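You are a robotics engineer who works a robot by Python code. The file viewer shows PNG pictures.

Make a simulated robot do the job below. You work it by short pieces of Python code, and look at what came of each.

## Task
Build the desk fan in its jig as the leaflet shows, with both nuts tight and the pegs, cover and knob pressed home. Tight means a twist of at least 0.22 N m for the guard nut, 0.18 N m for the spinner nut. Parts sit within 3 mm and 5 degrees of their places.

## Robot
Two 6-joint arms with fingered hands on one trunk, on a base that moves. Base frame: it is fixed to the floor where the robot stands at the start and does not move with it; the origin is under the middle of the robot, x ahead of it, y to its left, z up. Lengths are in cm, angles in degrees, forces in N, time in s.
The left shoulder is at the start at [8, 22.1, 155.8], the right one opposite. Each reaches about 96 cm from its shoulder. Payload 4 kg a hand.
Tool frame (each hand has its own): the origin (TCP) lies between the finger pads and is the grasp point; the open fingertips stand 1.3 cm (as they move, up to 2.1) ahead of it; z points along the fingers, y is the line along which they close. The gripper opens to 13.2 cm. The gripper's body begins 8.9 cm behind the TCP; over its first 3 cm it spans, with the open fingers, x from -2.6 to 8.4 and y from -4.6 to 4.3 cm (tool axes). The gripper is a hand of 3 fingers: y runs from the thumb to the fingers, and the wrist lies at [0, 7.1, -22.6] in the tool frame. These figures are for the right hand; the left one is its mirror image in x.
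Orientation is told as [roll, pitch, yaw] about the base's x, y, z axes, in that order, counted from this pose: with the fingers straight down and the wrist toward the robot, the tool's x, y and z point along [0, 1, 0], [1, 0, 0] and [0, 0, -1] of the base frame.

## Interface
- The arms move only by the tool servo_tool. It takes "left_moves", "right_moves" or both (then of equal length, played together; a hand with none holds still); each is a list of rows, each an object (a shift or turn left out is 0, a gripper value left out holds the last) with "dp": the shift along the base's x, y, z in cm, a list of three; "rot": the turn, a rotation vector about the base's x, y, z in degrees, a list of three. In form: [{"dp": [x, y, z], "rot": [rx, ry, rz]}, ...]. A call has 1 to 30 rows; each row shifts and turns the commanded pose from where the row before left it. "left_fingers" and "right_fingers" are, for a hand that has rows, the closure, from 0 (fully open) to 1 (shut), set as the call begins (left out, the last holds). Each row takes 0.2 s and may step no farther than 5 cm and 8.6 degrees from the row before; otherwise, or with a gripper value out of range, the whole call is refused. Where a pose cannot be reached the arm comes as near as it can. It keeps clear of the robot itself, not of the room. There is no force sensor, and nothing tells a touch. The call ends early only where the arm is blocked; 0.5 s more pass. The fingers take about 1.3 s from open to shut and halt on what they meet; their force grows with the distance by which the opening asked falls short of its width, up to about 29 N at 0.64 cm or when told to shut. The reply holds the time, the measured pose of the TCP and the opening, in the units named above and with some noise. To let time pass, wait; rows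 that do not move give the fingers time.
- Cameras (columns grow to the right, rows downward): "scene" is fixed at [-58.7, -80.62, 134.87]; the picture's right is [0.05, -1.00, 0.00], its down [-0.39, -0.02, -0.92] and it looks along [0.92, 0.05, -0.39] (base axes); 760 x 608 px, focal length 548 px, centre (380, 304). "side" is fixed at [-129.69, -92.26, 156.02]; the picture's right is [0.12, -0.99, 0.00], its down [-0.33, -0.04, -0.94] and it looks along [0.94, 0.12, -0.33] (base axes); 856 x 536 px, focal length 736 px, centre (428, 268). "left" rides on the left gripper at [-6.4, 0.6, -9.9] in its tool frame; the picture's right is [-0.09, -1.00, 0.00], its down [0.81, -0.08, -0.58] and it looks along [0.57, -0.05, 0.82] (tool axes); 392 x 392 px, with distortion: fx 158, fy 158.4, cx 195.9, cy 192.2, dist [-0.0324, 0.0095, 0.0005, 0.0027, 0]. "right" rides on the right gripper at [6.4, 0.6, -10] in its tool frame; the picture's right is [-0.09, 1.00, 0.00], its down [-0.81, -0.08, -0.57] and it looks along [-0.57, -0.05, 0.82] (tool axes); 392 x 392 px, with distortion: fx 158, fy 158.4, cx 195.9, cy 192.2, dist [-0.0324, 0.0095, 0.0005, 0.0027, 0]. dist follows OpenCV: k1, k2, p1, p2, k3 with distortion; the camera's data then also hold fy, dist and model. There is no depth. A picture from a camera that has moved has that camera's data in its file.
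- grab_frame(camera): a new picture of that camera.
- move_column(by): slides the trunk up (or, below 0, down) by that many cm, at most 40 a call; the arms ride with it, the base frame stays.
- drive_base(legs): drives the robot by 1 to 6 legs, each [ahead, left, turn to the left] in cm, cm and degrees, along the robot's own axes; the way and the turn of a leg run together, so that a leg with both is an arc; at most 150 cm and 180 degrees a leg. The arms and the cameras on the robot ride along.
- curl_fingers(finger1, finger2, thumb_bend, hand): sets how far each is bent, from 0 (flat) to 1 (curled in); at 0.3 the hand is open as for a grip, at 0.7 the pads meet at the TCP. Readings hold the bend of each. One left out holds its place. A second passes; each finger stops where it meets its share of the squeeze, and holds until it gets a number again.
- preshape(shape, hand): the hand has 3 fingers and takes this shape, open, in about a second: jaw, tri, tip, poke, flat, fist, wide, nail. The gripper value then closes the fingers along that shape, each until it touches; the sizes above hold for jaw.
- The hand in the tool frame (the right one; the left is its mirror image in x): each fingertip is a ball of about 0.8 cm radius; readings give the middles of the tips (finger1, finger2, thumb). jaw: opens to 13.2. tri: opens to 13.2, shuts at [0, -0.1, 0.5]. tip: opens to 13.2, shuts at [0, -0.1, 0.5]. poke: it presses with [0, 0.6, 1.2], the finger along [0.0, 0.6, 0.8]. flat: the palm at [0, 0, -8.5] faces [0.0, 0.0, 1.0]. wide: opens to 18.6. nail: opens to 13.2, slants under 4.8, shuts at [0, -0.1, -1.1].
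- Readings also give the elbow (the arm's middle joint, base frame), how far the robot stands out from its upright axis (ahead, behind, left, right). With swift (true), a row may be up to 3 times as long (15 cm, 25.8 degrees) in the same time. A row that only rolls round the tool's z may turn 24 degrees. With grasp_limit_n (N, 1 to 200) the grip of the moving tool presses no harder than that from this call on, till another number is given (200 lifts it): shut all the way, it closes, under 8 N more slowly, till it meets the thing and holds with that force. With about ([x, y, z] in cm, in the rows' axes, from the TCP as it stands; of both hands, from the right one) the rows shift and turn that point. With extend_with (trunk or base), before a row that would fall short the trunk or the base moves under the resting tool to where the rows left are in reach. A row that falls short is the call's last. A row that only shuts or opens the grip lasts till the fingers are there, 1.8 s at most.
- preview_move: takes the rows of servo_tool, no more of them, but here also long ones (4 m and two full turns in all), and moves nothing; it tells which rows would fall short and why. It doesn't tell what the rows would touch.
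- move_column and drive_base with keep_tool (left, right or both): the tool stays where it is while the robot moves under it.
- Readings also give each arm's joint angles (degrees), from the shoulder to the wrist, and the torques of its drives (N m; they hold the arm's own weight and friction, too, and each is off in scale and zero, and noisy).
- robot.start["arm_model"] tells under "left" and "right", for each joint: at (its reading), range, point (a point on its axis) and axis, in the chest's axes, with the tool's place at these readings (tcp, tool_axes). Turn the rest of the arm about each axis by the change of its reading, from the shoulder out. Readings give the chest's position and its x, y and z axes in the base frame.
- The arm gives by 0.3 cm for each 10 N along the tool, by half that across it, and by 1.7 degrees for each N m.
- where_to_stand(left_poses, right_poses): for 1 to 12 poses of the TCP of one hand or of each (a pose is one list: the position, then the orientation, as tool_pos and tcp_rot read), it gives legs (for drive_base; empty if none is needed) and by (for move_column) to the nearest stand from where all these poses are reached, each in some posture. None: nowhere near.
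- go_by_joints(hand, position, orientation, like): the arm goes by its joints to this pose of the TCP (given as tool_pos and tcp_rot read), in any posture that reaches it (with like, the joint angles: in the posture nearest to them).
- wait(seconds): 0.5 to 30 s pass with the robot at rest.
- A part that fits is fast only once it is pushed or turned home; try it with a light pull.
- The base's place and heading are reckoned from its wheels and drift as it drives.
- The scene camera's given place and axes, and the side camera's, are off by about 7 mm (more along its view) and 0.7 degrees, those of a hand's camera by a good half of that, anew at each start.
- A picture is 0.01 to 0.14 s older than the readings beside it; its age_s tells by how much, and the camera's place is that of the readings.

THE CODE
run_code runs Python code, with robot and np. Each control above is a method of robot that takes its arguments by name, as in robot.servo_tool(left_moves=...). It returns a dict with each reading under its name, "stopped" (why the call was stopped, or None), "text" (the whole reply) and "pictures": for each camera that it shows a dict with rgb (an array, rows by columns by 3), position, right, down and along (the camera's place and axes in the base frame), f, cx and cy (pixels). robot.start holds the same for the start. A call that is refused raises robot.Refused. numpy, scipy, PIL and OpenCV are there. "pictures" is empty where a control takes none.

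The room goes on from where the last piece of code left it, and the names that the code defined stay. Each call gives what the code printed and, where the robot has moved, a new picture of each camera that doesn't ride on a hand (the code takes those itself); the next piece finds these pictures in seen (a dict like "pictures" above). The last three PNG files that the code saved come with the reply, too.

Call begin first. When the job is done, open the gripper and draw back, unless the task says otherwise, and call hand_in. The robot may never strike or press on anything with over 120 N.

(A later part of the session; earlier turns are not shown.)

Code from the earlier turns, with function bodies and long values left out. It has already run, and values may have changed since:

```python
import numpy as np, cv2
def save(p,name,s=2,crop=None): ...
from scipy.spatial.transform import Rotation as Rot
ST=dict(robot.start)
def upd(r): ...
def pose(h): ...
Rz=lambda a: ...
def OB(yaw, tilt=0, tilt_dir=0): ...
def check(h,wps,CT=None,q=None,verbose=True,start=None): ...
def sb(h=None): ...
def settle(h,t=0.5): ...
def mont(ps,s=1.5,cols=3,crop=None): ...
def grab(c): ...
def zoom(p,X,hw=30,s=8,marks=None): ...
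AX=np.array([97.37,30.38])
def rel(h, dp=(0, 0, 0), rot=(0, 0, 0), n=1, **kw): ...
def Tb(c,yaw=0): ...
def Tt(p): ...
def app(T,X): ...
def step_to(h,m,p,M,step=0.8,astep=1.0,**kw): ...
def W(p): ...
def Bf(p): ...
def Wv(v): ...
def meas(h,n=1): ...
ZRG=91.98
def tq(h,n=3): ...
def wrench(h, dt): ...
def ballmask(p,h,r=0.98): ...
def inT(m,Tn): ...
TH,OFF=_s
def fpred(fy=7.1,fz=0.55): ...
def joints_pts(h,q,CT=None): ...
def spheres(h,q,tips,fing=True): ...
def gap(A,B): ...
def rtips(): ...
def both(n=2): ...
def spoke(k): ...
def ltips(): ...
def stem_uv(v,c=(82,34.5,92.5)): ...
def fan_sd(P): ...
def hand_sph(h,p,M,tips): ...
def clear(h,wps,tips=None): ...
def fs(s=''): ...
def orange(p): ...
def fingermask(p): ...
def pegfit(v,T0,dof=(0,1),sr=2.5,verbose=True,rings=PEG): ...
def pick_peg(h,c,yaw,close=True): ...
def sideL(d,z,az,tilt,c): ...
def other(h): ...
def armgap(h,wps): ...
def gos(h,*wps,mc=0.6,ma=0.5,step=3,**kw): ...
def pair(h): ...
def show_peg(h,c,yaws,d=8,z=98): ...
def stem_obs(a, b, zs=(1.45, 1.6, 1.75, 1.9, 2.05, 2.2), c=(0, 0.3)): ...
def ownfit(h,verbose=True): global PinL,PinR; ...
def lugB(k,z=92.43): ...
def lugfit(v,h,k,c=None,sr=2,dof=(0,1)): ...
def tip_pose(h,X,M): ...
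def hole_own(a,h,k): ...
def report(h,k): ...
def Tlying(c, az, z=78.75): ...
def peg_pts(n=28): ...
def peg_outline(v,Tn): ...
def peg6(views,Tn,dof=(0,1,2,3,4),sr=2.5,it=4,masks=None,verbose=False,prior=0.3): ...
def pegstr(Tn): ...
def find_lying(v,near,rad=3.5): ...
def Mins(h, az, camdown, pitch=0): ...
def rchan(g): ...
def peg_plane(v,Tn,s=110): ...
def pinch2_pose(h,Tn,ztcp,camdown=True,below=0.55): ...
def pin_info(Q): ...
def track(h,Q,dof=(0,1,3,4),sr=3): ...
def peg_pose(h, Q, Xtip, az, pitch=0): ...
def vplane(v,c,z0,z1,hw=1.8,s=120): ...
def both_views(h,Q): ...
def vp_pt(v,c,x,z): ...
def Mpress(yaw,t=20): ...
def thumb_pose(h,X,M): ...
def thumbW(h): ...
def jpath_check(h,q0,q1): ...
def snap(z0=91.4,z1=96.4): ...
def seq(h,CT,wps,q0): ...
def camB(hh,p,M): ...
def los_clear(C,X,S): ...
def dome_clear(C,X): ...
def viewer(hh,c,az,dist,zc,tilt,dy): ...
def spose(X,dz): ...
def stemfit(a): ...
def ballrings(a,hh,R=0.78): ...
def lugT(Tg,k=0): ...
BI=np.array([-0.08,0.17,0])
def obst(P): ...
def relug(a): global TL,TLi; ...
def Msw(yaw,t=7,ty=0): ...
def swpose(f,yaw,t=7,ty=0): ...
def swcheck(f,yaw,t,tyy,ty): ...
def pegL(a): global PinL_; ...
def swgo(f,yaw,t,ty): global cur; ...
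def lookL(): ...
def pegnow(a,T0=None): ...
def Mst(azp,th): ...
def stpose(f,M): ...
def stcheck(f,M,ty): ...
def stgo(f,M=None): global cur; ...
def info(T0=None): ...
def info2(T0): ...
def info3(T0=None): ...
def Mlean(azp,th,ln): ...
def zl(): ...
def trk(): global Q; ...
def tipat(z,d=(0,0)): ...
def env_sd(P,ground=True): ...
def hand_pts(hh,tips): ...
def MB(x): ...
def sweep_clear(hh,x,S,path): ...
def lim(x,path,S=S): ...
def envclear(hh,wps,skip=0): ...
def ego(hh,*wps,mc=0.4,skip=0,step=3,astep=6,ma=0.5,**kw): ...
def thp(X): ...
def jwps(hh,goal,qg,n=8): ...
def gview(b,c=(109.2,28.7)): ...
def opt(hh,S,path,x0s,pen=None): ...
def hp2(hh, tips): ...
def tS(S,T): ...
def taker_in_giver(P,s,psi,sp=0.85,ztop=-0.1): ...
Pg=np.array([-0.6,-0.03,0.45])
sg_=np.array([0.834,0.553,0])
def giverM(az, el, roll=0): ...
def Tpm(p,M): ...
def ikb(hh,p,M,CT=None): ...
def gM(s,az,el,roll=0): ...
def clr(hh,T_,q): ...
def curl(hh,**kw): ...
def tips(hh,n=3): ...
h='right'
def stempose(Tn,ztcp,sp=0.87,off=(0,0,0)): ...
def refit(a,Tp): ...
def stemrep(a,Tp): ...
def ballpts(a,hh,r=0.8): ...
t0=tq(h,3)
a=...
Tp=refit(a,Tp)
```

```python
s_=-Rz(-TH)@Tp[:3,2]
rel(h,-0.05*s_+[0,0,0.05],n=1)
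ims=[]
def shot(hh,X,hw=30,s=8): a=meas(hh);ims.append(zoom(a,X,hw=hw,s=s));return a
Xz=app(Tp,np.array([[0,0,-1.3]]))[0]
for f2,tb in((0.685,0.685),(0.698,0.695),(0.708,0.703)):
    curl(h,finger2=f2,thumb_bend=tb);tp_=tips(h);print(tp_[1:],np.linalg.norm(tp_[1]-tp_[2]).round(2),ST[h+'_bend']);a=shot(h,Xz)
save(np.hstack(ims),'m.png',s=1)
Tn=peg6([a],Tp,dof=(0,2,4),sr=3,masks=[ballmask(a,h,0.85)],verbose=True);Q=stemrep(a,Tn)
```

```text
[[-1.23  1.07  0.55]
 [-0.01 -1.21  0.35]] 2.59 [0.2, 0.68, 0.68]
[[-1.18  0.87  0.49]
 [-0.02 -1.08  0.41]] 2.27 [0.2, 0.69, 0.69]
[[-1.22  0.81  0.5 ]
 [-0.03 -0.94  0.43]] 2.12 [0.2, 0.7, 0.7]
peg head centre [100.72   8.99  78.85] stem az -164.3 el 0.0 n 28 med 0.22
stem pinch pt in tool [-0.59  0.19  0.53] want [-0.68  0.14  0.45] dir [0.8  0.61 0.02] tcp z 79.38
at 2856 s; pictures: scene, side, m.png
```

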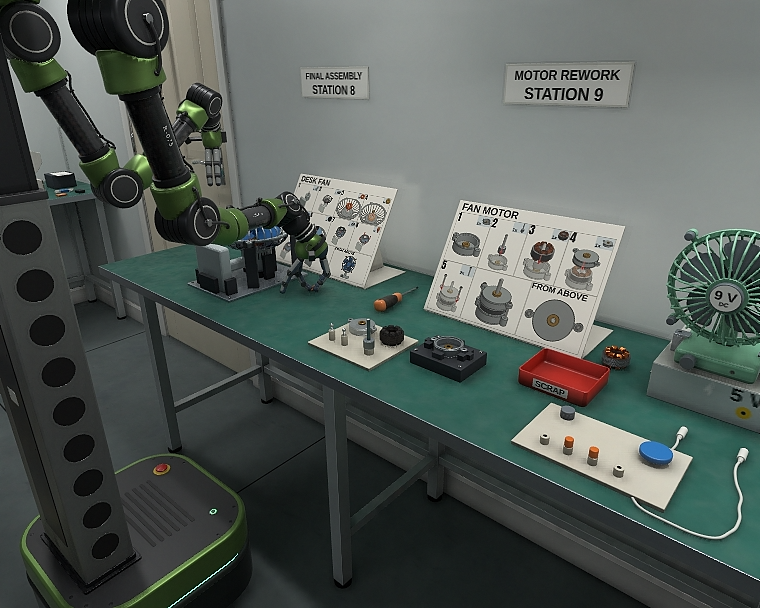

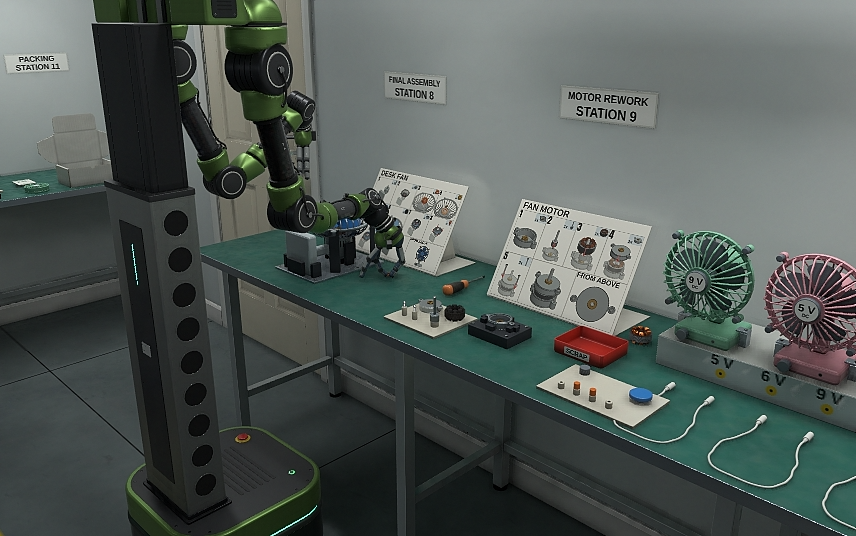

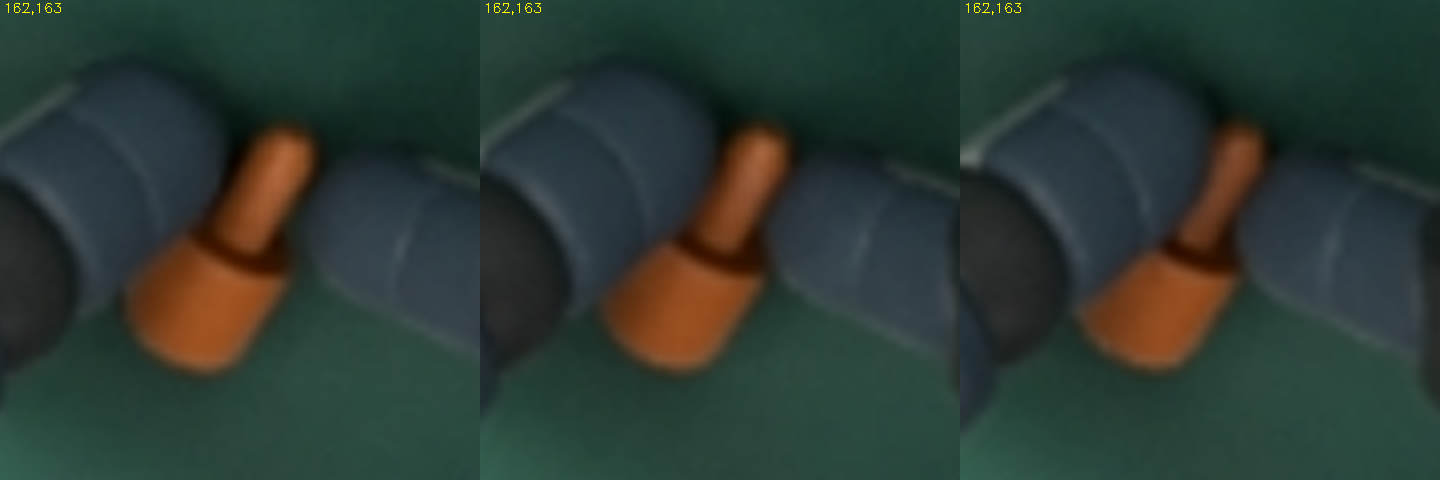

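```python
ims=[]
def shotQ(hh,Q,hw=30,s=8):
    a=meas(hh);ims.append(zoom(a,app(Tt(a)@Q,np.array([[0,0,-1.3]]))[0],hw=hw,s=s));return a
rel(h,(0,0,1.5),n=5)
a=shotQ(h,Q);a,Tn,Q1=track(h,Q,dof=(0,2,4))
upd(robot.wait(seconds=5))
a=shotQ(h,Q);a,Tn,Q1=track(h,Q,dof=(0,2,4))
upd(robot.wait(seconds=5))
a=shotQ(h,Q);a,Tn,Q1=track(h,Q,dof=(0,2,4))
save(np.hstack(ims),'m.png',s=1)
```

```text
2858.2 pinch pt [-1.82 -0.42  0.51] stem dir [0.83 0.55 0.02] tip [-0.03  0.77  0.55] [[1.26, 8.42, 0.03], [-1.22, 0.81, 0.5], [-0.03, -0.94, 0.43]]
2864.2 pinch pt [-1.83 -0.46  0.51] stem dir [0.84 0.54 0.01] tip [-0.02  0.69  0.54] [[1.26, 8.42, 0.03], [-1.22, 0.81, 0.5], [-0.03, -0.94, 0.43]]
2870.2 pinch pt [-2.32 -0.7   0.5 ] stem dir [0.66 0.75 0.02] tip [-0.89  0.91  0.55] [[1.26, 8.42, 0.03], [-1.22, 0.81, 0.5], [-0.03, -0.94, 0.43]]
at 2870 s; pictures: scene, side, m.png
```

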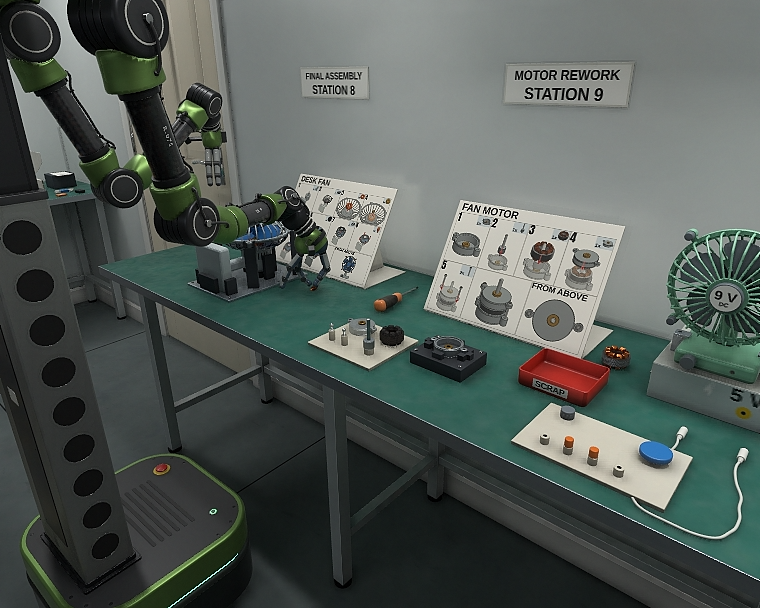

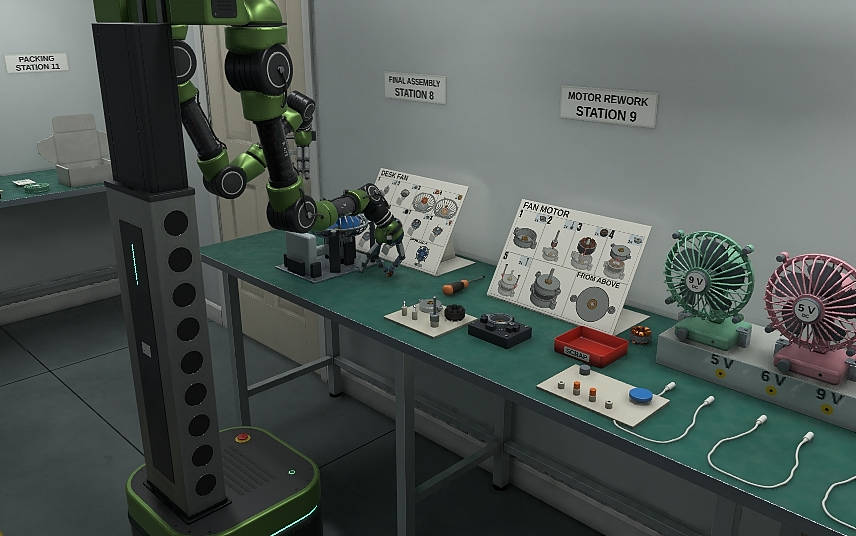

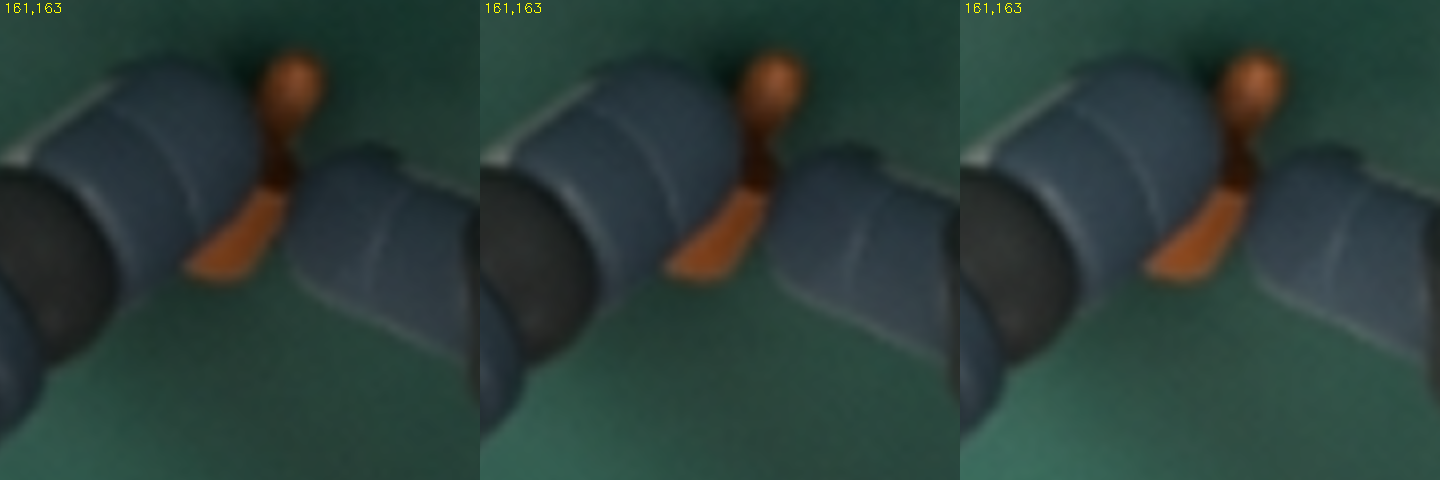

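```python
curl(h,finger2=0.66,thumb_bend=0.66)
a=meas(h);Tp=refit(a,Tp);stemrep(a,Tp)
save(zoom(a,Tp[:3,3],hw=40,s=10,marks=np.vstack([ballpts(a,h),app(Tp,peg_outline(a,Tp)[:,:3])])),'m.png',s=1)
```

```text
peg head centre [100.56   9.13  78.85] stem az -161.0 el 0.0 n 49 med 0.2
stem pinch pt in tool [-0.61  0.23  2.1 ] want [-0.68  0.14  0.45] dir [0.83 0.56 0.02] tcp z 80.94
at 2873 s; pictures: scene, side, m.png
```

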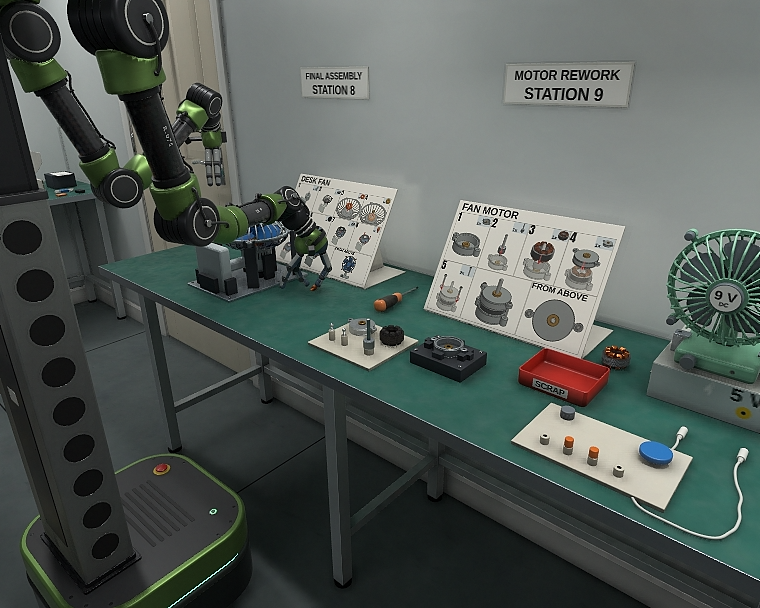

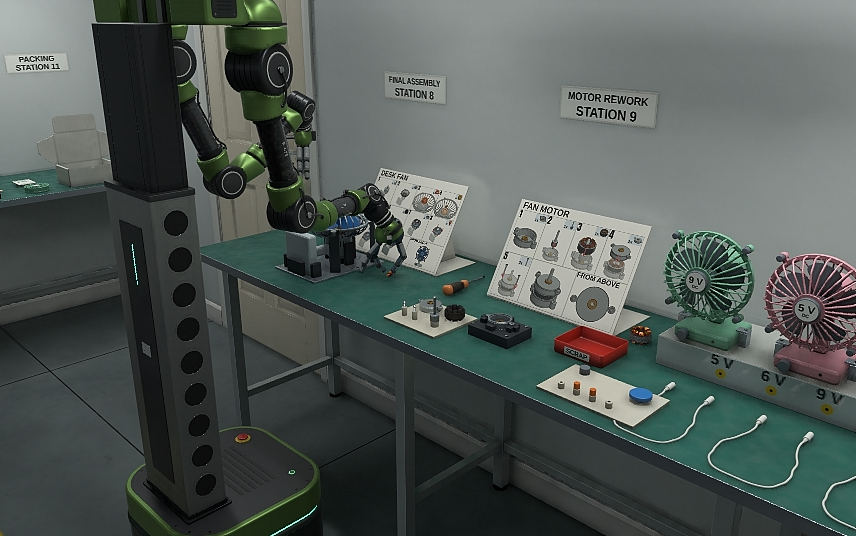

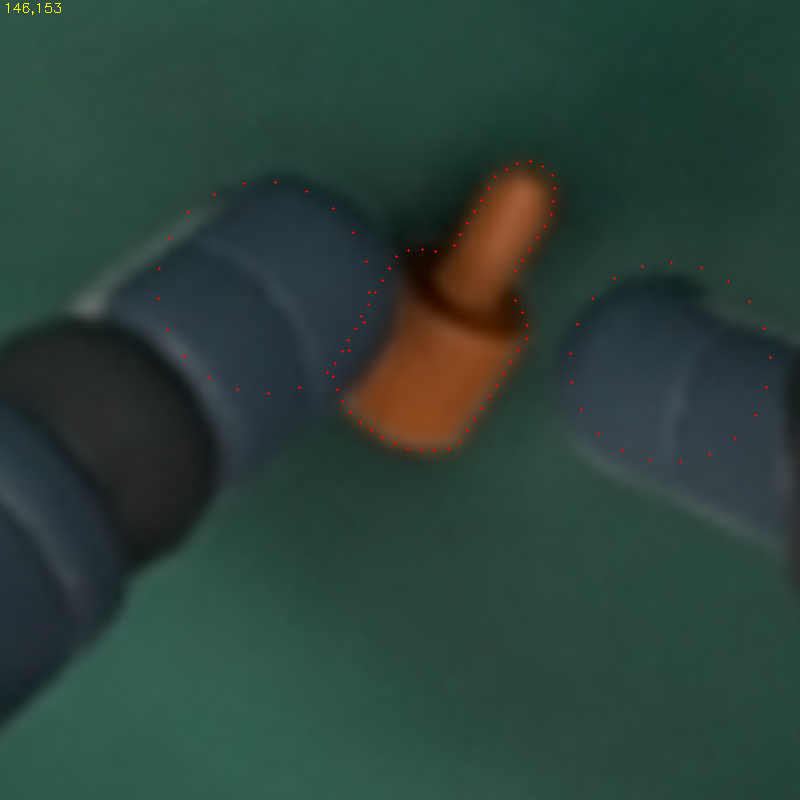

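```python
rel(h,(0,0,1.5),n=2)
for f2,tb in((0.70,0.70),(0.708,0.703),(0.715,0.71),(0.725,0.72),(0.74,0.735),(0.66,0.66)):
    curl(h,finger2=f2,thumb_bend=tb);tp_=tips(h,2);print(f2,tb,tp_[1],tp_[2],np.linalg.norm(tp_[1]-tp_[2]).round(2),ST[h+'_bend'])
```

```text
0.7 0.7 [-1.23  0.88  0.55] [ 0.02 -0.93  0.4 ] 2.2 [0.2, 0.7, 0.7]
0.708 0.703 [-1.24  0.78  0.51] [ 0.04 -0.93  0.39] 2.14 [0.2, 0.7, 0.7]
0.715 0.71 [-1.22  0.57  0.36] [ 0.08 -0.84  0.3 ] 1.92 [0.2, 0.71, 0.72]
0.725 0.72 [-1.25  0.51  0.37] [ 0.03 -0.64  0.27] 1.72 [0.2, 0.72, 0.72]
0.74 0.735 [-1.22  0.35  0.36] [-0.05 -0.63  0.18] 1.54 [0.2, 0.72, 0.72]
0.66 0.66 [-1.2   1.4   0.47] [ 0.   -1.57  0.39] 3.2 [0.2, 0.66, 0.65]
at 2886 s; pictures: scene, side
```

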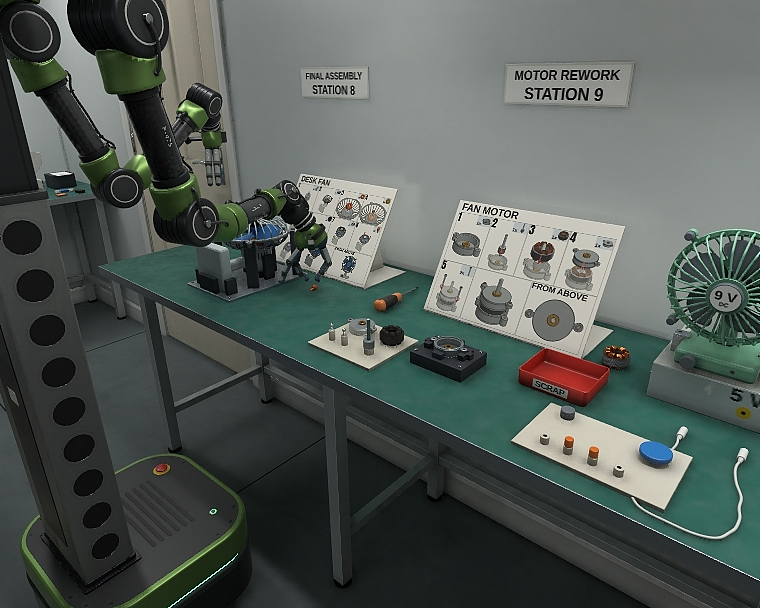

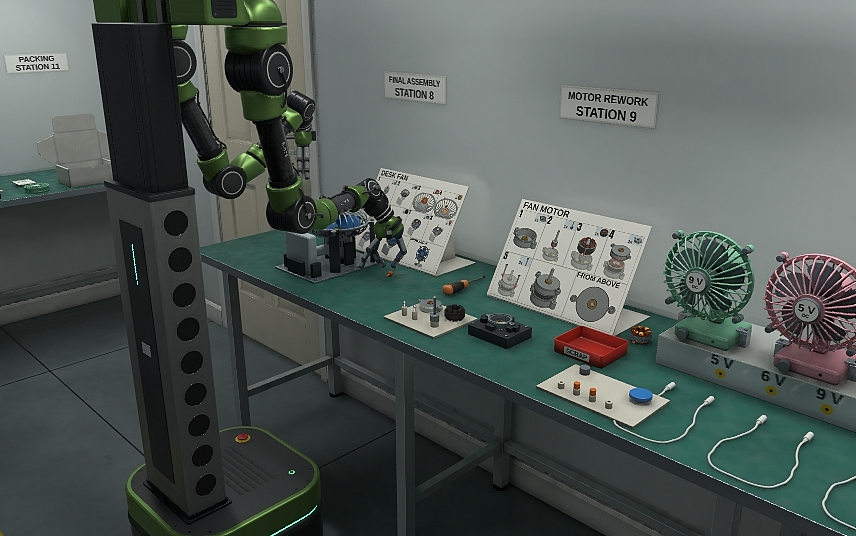

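```python
a=meas(h);Tp=refit(a,Tp)
step_to(h,a,*stempose(Tp,80.3,sp=0.82,off=BI))
a=meas(h);Tp=refit(a,Tp);stemrep(a,Tp)
step_to(h,a,*stempose(Tp,79.7,sp=0.82,off=BI))
t0=tq(h,3)
for i in range(6):
    rel(h,(0,0,-0.08),n=1);w_=wrench(h,tq(h,2)-t0);a=grab(h);print(w_,Bf(a['tp']).round(2))
    if w_[2]>0.8: break
Tp=refit(a,Tp);stemrep(a,Tp)
ims=[];Xz=app(Tp,np.array([[0,0,-1.3]]))[0]
for f2,tb in((0.69,0.69),(0.705,0.702),(0.717,0.712)):
    curl(h,finger2=f2,thumb_bend=tb);tp_=tips(h,2);print(tp_[1],tp_[2],np.linalg.norm(tp_[1]-tp_[2]).round(2),ST[h+'_bend']);a=shot(h,Xz)
Tn=peg6([a],Tp,dof=(0,2,4),sr=3,masks=[ballmask(a,h,0.85)],verbose=True);Q=stemrep(a,Tn)
rel(h,(0,0,0.6),n=4)
a=shotQ(h,Q);tp_=tips(h,2);print(tp_[1],tp_[2],np.linalg.norm(tp_[1]-tp_[2]).round(2))
save(mont(ims,s=1,cols=4),'m.png',s=1)
```

```text
peg head centre [100.62   9.15  78.85] stem az -160.5 el 0.0 n 49 med 0.15
peg head centre [100.58   9.06  78.85] stem az -161.2 el 0.0 n 48 med 0.14
stem pinch pt in tool [-0.63  0.17  1.41] want [-0.68  0.14  0.45] dir [0.82 0.57 0.02] tcp z 80.26
[-0.04  0.   -0.13 -0.  ] [99.01  8.01 79.64]
[-0.42  0.25  0.62 -0.03] [98.99  8.   79.54]
[-0.3   0.07  0.48 -0.01] [98.97  8.03 79.43]
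[ 0.11  0.22 -0.48 -0.  ] [98.94  8.01 79.44]
[-0.44  0.83  2.39  0.03] [98.99  8.04 79.35]
peg head centre [100.62   9.09  78.85] stem az -160.8 el 0.0 n 55 med 0.22
stem pinch pt in tool [-0.55  0.17  0.5 ] want [-0.68  0.14  0.45] dir [0.83 0.55 0.01] tcp z 79.35
[-1.25  0.99  0.52] [-0.02 -1.3   0.36] 2.6 [0.2, 0.69, 0.68]
[-1.16  0.85  0.45] [ 0.02 -0.98  0.38] 2.18 [0.2, 0.7, 0.7]
[-1.16  0.85  0.45] [-0.01 -0.72  0.4 ] 1.95 [0.2, 0.7, 0.71]
peg head centre [100.68   9.06  78.85] stem az -164.8 el 0.0 n 24 med 0.1
stem pinch pt in tool [-0.63  0.18  0.52] want [-0.68  0.14  0.45] dir [0.8  0.61 0.01] tcp z 79.37
[-1.16  0.85  0.45] [ 0.06 -0.66  0.35] 1.94
at 2909 s; pictures: scene, side, m.png
```

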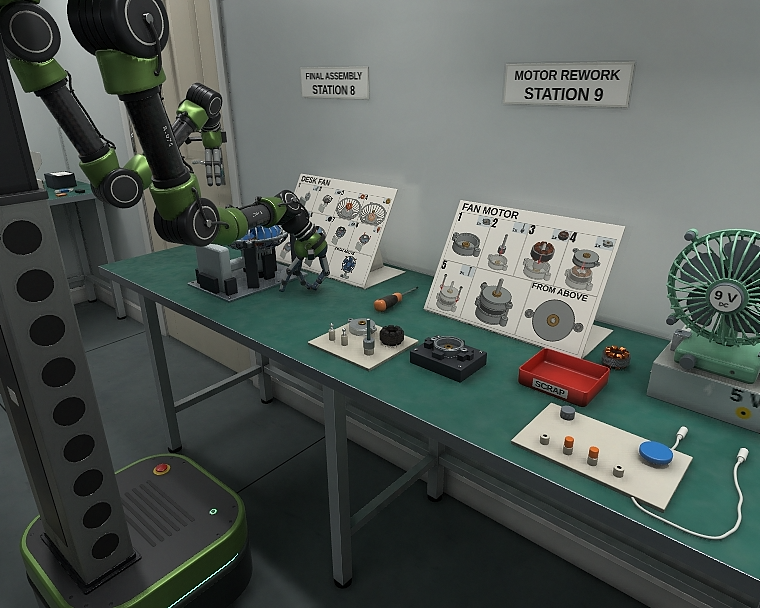

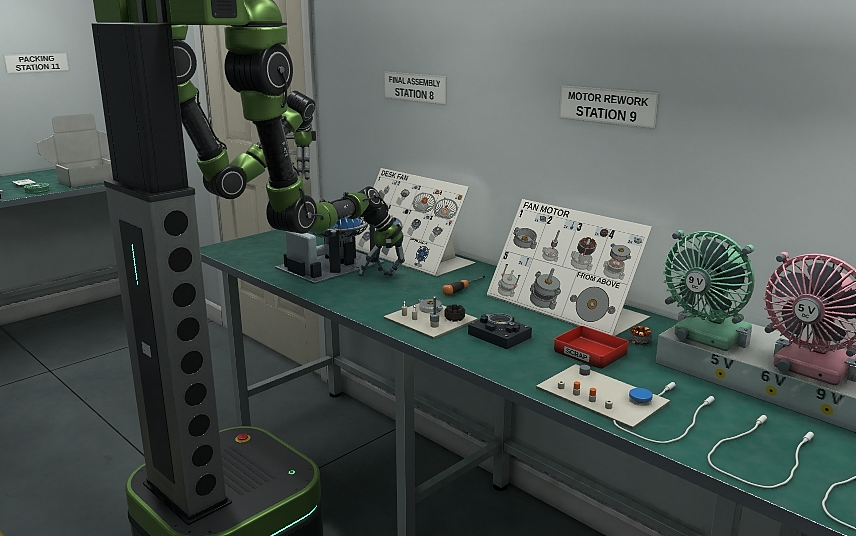

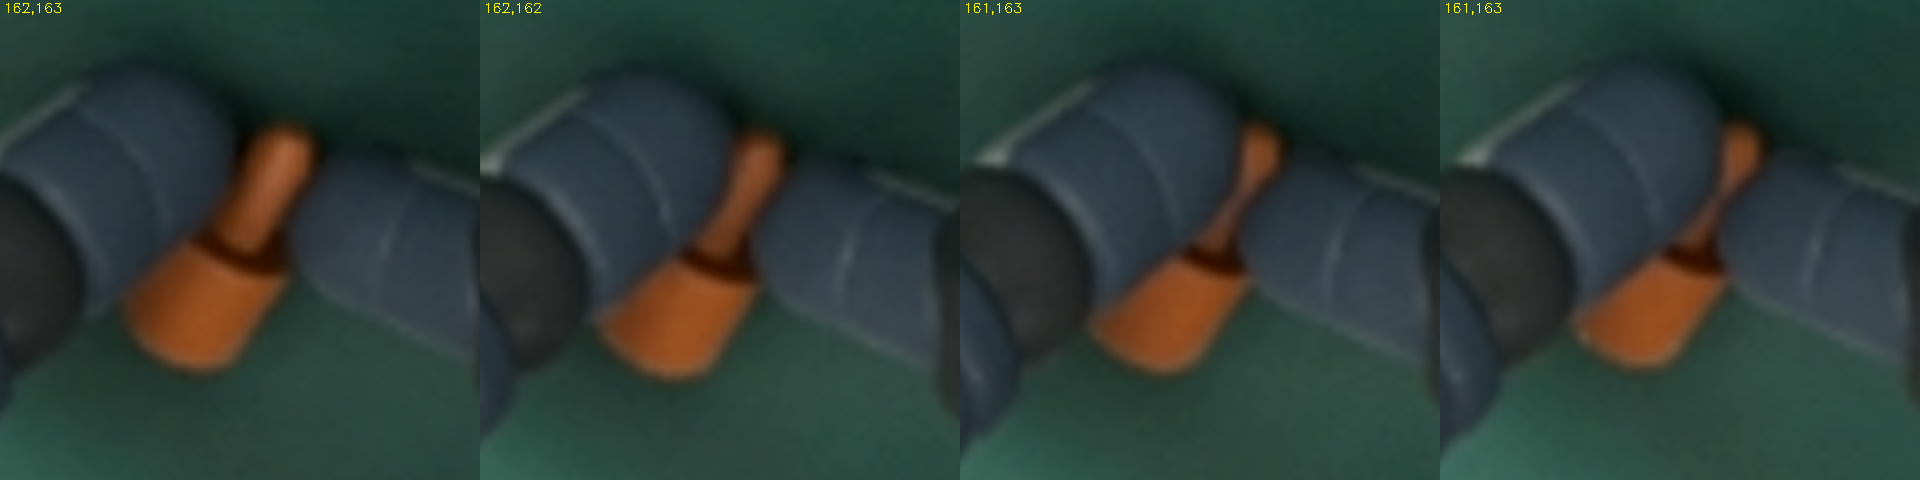

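```python
ims=[]
for i in range(4):
    a=shotQ(h,Q);tp_=tips(h,1);print(ST['t'],tp_[1],tp_[2],np.linalg.norm(tp_[1]-tp_[2]).round(2))
    if i<3: upd(robot.wait(seconds=7))
save(mont(ims,s=1,cols=4),'m.png',s=1)
```

```text
2910.4 [-1.16  0.85  0.45] [ 0.06 -0.66  0.35] 1.94
2918.4 [-1.16  0.85  0.45] [ 0.06 -0.66  0.35] 1.94
2926.4 [-1.16  0.85  0.45] [ 0.06 -0.66  0.35] 1.94
2934.5 [-1.16  0.85  0.45] [ 0.06 -0.66  0.35] 1.94
at 2934 s; pictures: scene, side, m.png
```

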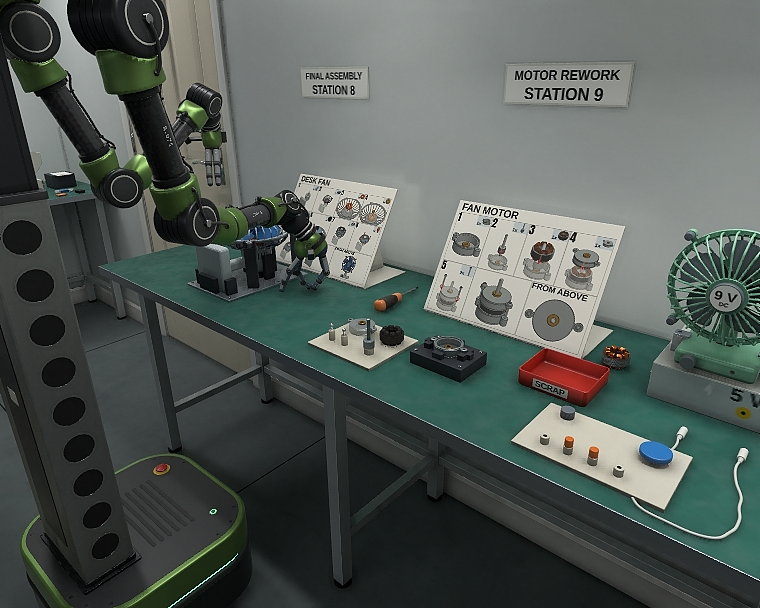

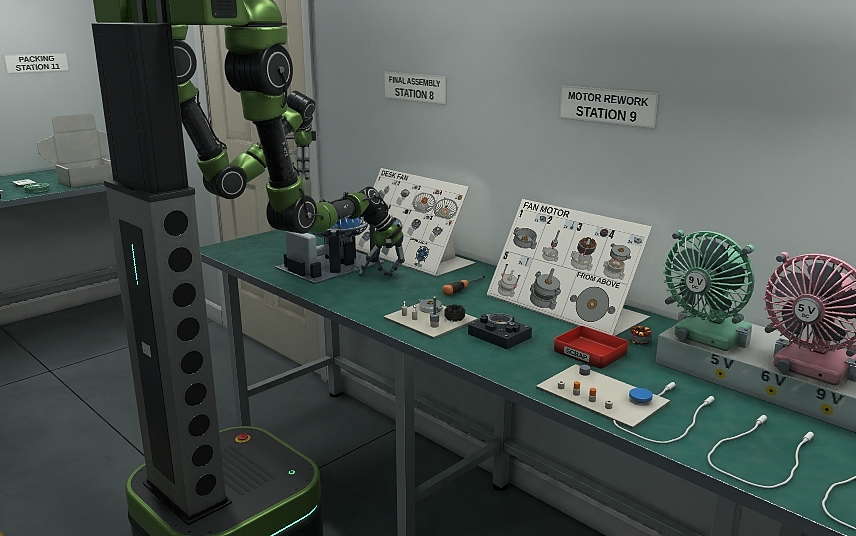

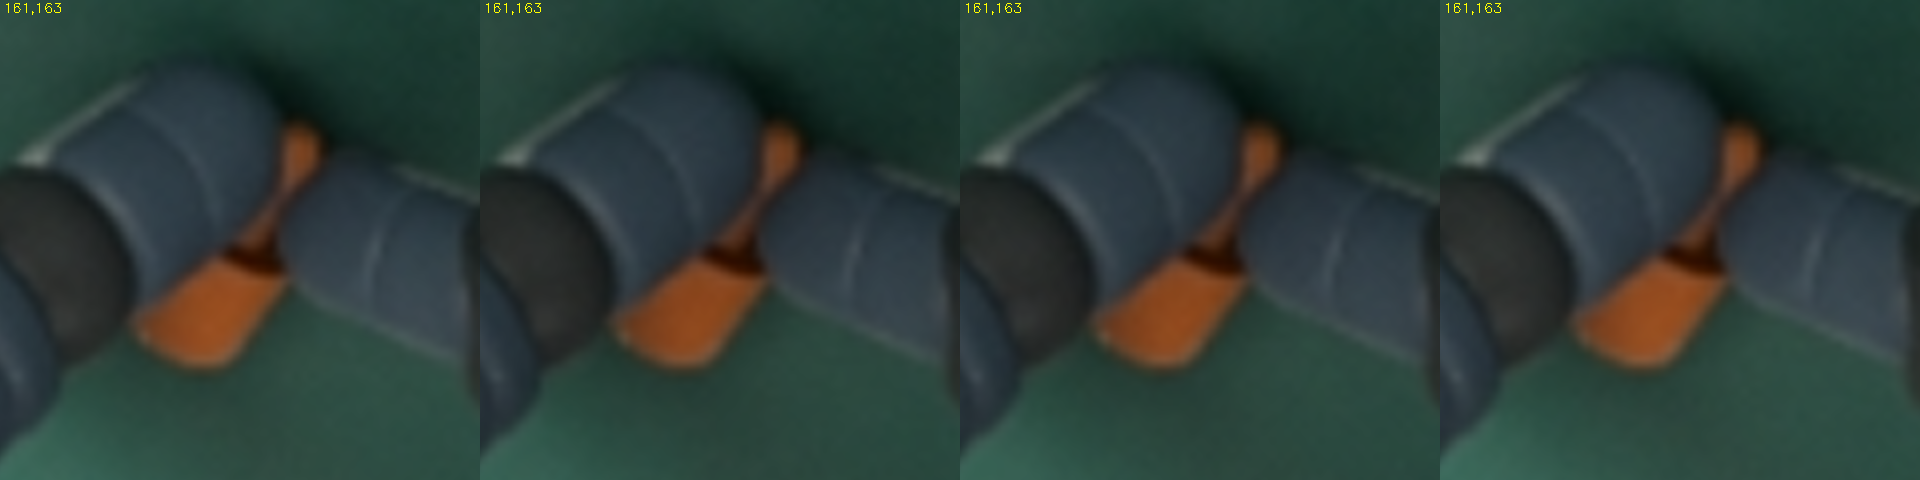

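```python
rel(h,(0,0,1.5),n=5)
ims=[];a=shotQ(h,Q);save(ims[0],'m.png',s=1)
Xh=np.array([92,2,84.]);Mg=gM(sg_,80,68);Tg=Tpm(W(Xh)-Mg@Pg,Mg);Tk=Tg@taker_in_giver(Pg,sg_,0)
qgR=ikb('right',Tg[:3,3],Mg)[0];qgL=ikb('left',Tk[:3,3],Tk[:3,:3])[0];print(qgR,qgL)
p,M=pose(h)
wR=[(W([95,3,83]),M)]+[(W([95,3,83]),OB(y)) for y in (90,30,-30,-90,-140)]+[(Tg[:3,3],Mg)]
print(check(h,wR));print(envclear(h,wR),armgap(h,wR))
gLw=(Tk[:3,3]-Tk[:3,:3]@[0,0,24],Tk[:3,:3]);print(Bf(gLw[0]));qw=ikb('left',*gLw)[0];print(qw)
wL=jwps('left',gLw,qw,n=16);print([Bf(x[0]).round(0) for x in wL]);print(envclear('left',wL),armgap('left',wL))
```

```text
[ 33.828   6.25    0.     57.295  96.023 -83.406 113.771] [-33.087  21.265   0.     64.841  61.254 -67.873  97.763]
[  -9.    0.    0.   95.  -29.  -69. -129.] 0.0 43
[ -12.    9.    0.   84.  -40. -100.  -83.] 0.0 15
[  -7.   18.    0.   71.  -18. -126.  -29.] 0.0 -11
[   2.   18.    0.   72.   22. -124.   35.] 0.0 -9
[  6.   8.   0.  85.  40. -97.  87.] 0.0 18
[  4.  -1.   0.  96.  29. -67. 132.] 0.0 40
[ 34.   6.   0.  57.  96. -83. 114.] 0.0 32
(np.float64(3.181023798684499e-11), np.float64(-13.888177209651076))
(-0.63, 5.13, -14, 0.0) 25.137262473985178
[ 93.626  11.22  108.321]
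[-23.205  22.224   0.    101.575  59.691 -95.419 125.722]
[array([101.,  43., 106.]), array([103.,  39., 107.]), array([105.,  35., 108.]), array([107.,  32., 109.]), array([109.,  29., 111.]), array([110.,  27., 112.]), array([111.,  25., 113.]), array([111.,  24., 114.]), array([111.,  23., 113.]), array([111.,  22., 113.]), array([110.,  21., 111.]), array([108.,  19., 110.]), array([105.,  17., 109.]), array([102.,  15., 108.]), array([ 98.,  13., 108.]), array([ 94.,  11., 108.])]
(8.2, 15.01, 12, 0.0) 0.1392844780261807
at 2936 s; pictures: scene, side, m.png
```

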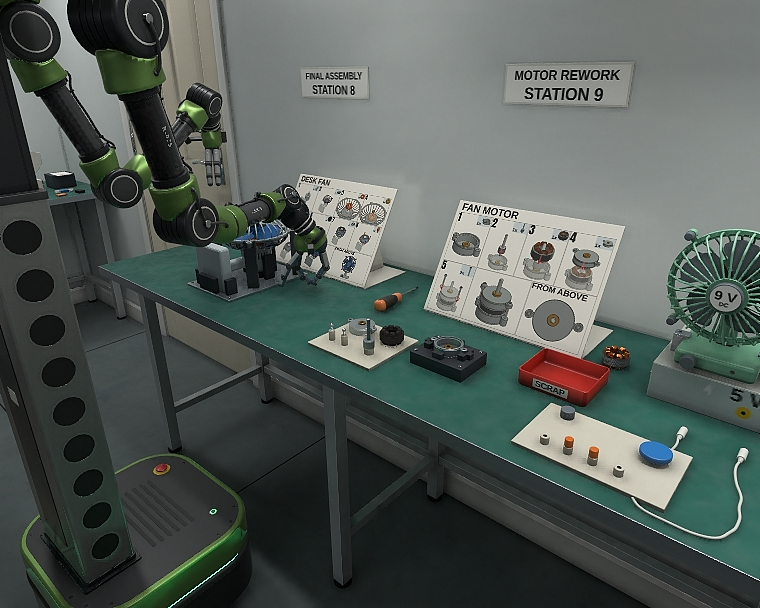

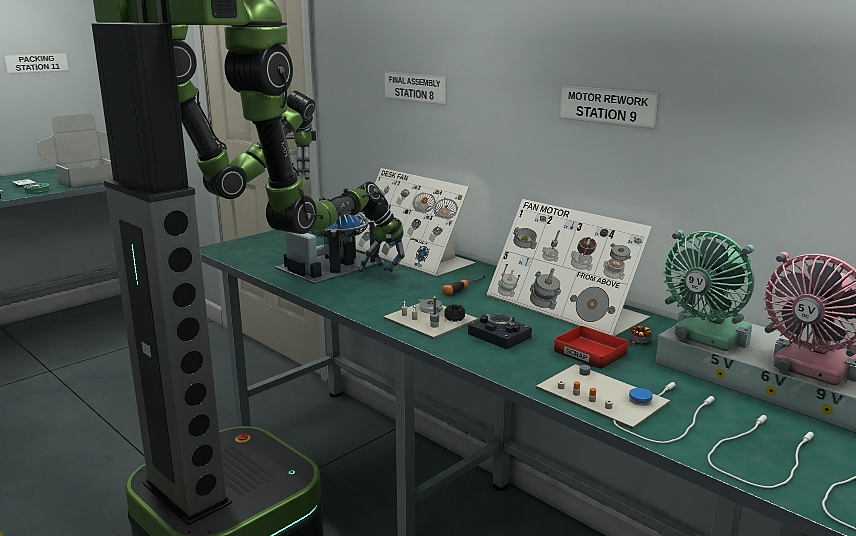

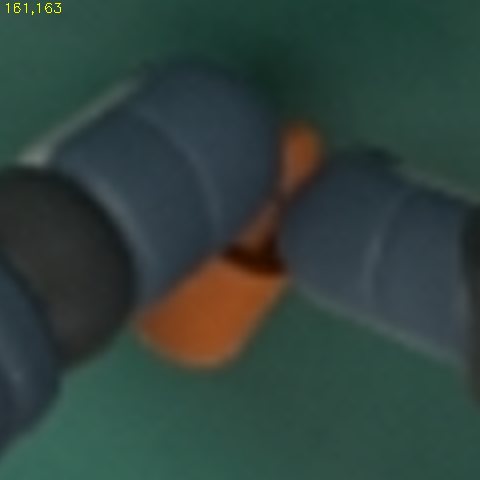

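```python
gLw=(W([95,36,108]),Tk[:3,:3]);qw=ikb('left',*gLw)[0];print(qw)
wL=jwps('left',gLw,qw,n=16)
ego('left',*wL,mc=3,ma=3)
curl(h,finger1=0.55);tp_=tips(h,2);print(tp_,np.linalg.norm(tp_[1]-tp_[2]).round(2))
ims=[];a=shotQ(h,Q);save(ims[0],'m.png',s=1)
p,M=pose(h)
wR=[(W([95,3,82]),M)]+[(W([95,3,82]),OB(y,t,0)) for y,t in ((90,8),(30,22),(-30,22),(-90,6),(-140,0))]+[(Tg[:3,3],Mg)]
print(check(h,wR));print(envclear(h,wR),armgap(h,wR))
```

```text
[   7.206   19.102    0.     105.861   74.405 -118.935  116.668]
hand 7.78 arm 15.82 margin -4 err 0.00 gap 12.0
Traceback (most recent call last):
  File "code288", line 3, in <module>
    ego('left',*wL,mc=3,ma=3)
    ~~~^^^^^^^^^^^^^^^^^^^^^^
  File "code250", line 14, in ego
    if c[0]<mc or c[1]<0.2 or c[2]<1 or c[3]>0.3 or g<ma: raise RuntimeError('not moved')
                                                          ^^^^^^^^^^^^^^^^^^^^^^^^^^^^^^^
RuntimeError: not moved
at 2936 s; pictures: none, as the robot has not moved
```

```python
Mw=Rot.from_rotvec(Wv([0,-18,0]),degrees=True).as_matrix()@Tk[:3,:3]
gLw=(W([99,34,107]),Mw);qw=ikb('left',*gLw)[0];print(qw)
wL=jwps('left',gLw,qw,n=16)
ego('left',*wL,mc=3,ma=3)
curl(h,finger1=0.55);tp_=tips(h,2);print(tp_,np.linalg.norm(tp_[1]-tp_[2]).round(2))
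ims=[];a=shotQ(h,Q);save(ims[0],'m.png',s=1)
p,M=pose(h)
wR=[(W([95,3,82]),M)]+[(W([95,3,82]),OB(y,t,0)) for y,t in ((90,8),(30,22),(-30,22),(-90,6),(-140,0))]+[(Tg[:3,3],Mg)]
print(check(h,wR));print(envclear(h,wR),armgap(h,wR));sb()
```

```text
[   4.916   15.656    0.     108.934   67.185 -110.074   98.77 ]
hand 7.46 arm 15.75 margin 5 err 0.00 gap 10.1
[[ 1.29  7.52  0.5 ]
 [-1.23  0.74  0.43]
 [ 0.05 -0.66  0.25]] 1.91
[  -9.    0.    0.   93.  -29.  -67. -128.] 0.0 44
[-13.   4.   0.  88. -41. -94. -76.] 0.0 21
[  -8.    4.    0.   90.  -18. -109.  -22.] 0.0 6
[   2.    3.    0.   90.   19. -107.   28.] 0.0 8
[  7.   4.   0.  88.  40. -92.  82.] 0.0 23
[  4.  -1.   0.  94.  29. -65. 131.] 0.0 41
[ 34.   6.   0.  57.  96. -83. 114.] 0.0 32
(np.float64(7.832978788715023e-12), np.float64(3.034105234353575))
(-0.41, 5.13, 3, 0.0) 11.991195060971815
left t 2949.7 B [ 99.065  34.123 106.956] rpy [-18.7    18.     73.439] open 13.07 q [   5.3   15.1  109.9   67.7 -110.5   98.8]
right t 2949.7 B [98.905  8.052 81.356] rpy [ -0.2    -1.5   142.539] open 6.75 q [ -15.1    7.2   84.3  -31.9  -68.8 -121.6]
at 2950 s; pictures: scene, side, m.png
```

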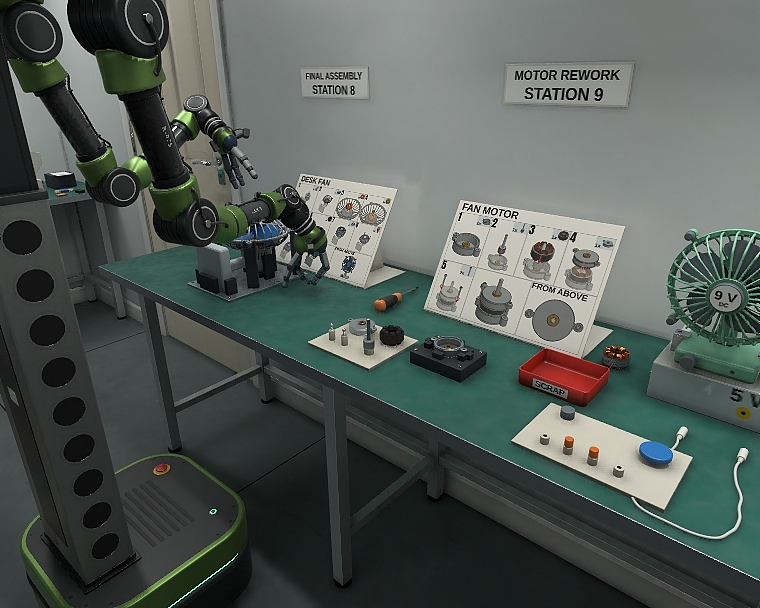

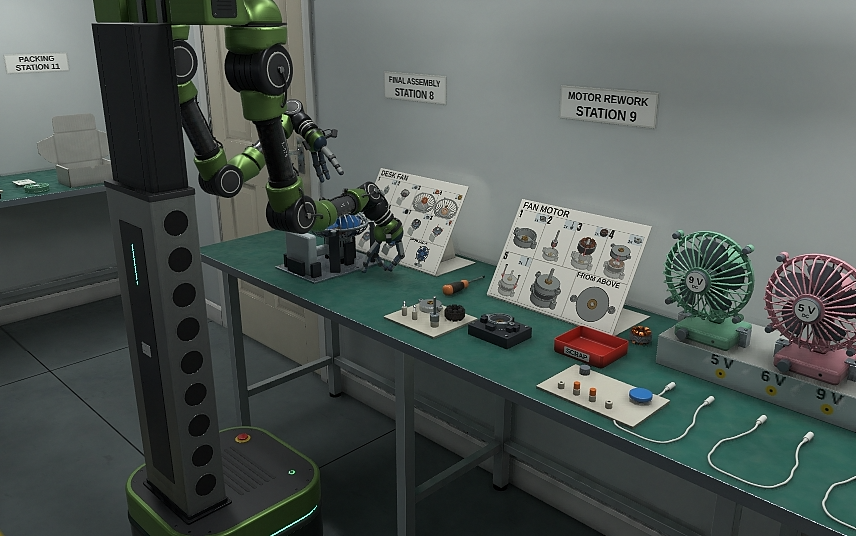

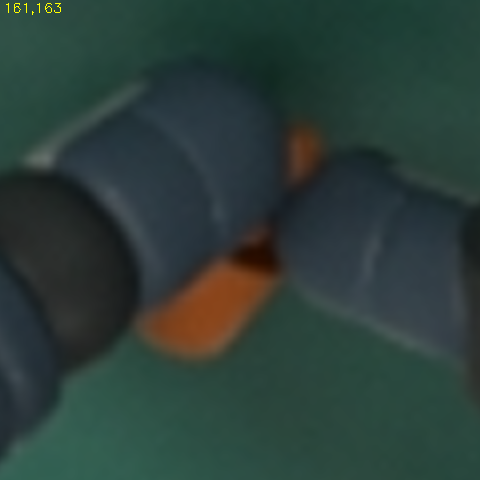

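```python
rel(h,(0,0,-1.8),n=5)
ims=[];a=shotQ(h,Q)
curl(h,finger2=0.68,thumb_bend=0.68);curl(h,finger2=0.65,thumb_bend=0.65);a=shotQ(h,Q)
rel(h,(0,0,3),n=4)
a=meas(h);Tp=find_lying(a,(100.6,9.1));ims.append(zoom(a,Tp[:3,3],hw=30,s=8))
save(np.hstack(ims),'m.png',s=1)
ego(h,(W([90,-8,97]),OB(125)),mc=1)
a=meas(h);save(a,'g.png',s=2.5)
```

```text
peg head centre [100.65   9.12  78.75] stem az -162.1 el 0.0 n 54 med 0.3
hand 3.59 arm 10.22 margin 25 err 0.00 gap 11.4
at 2959 s; pictures: scene, side, m.png, g.png
```

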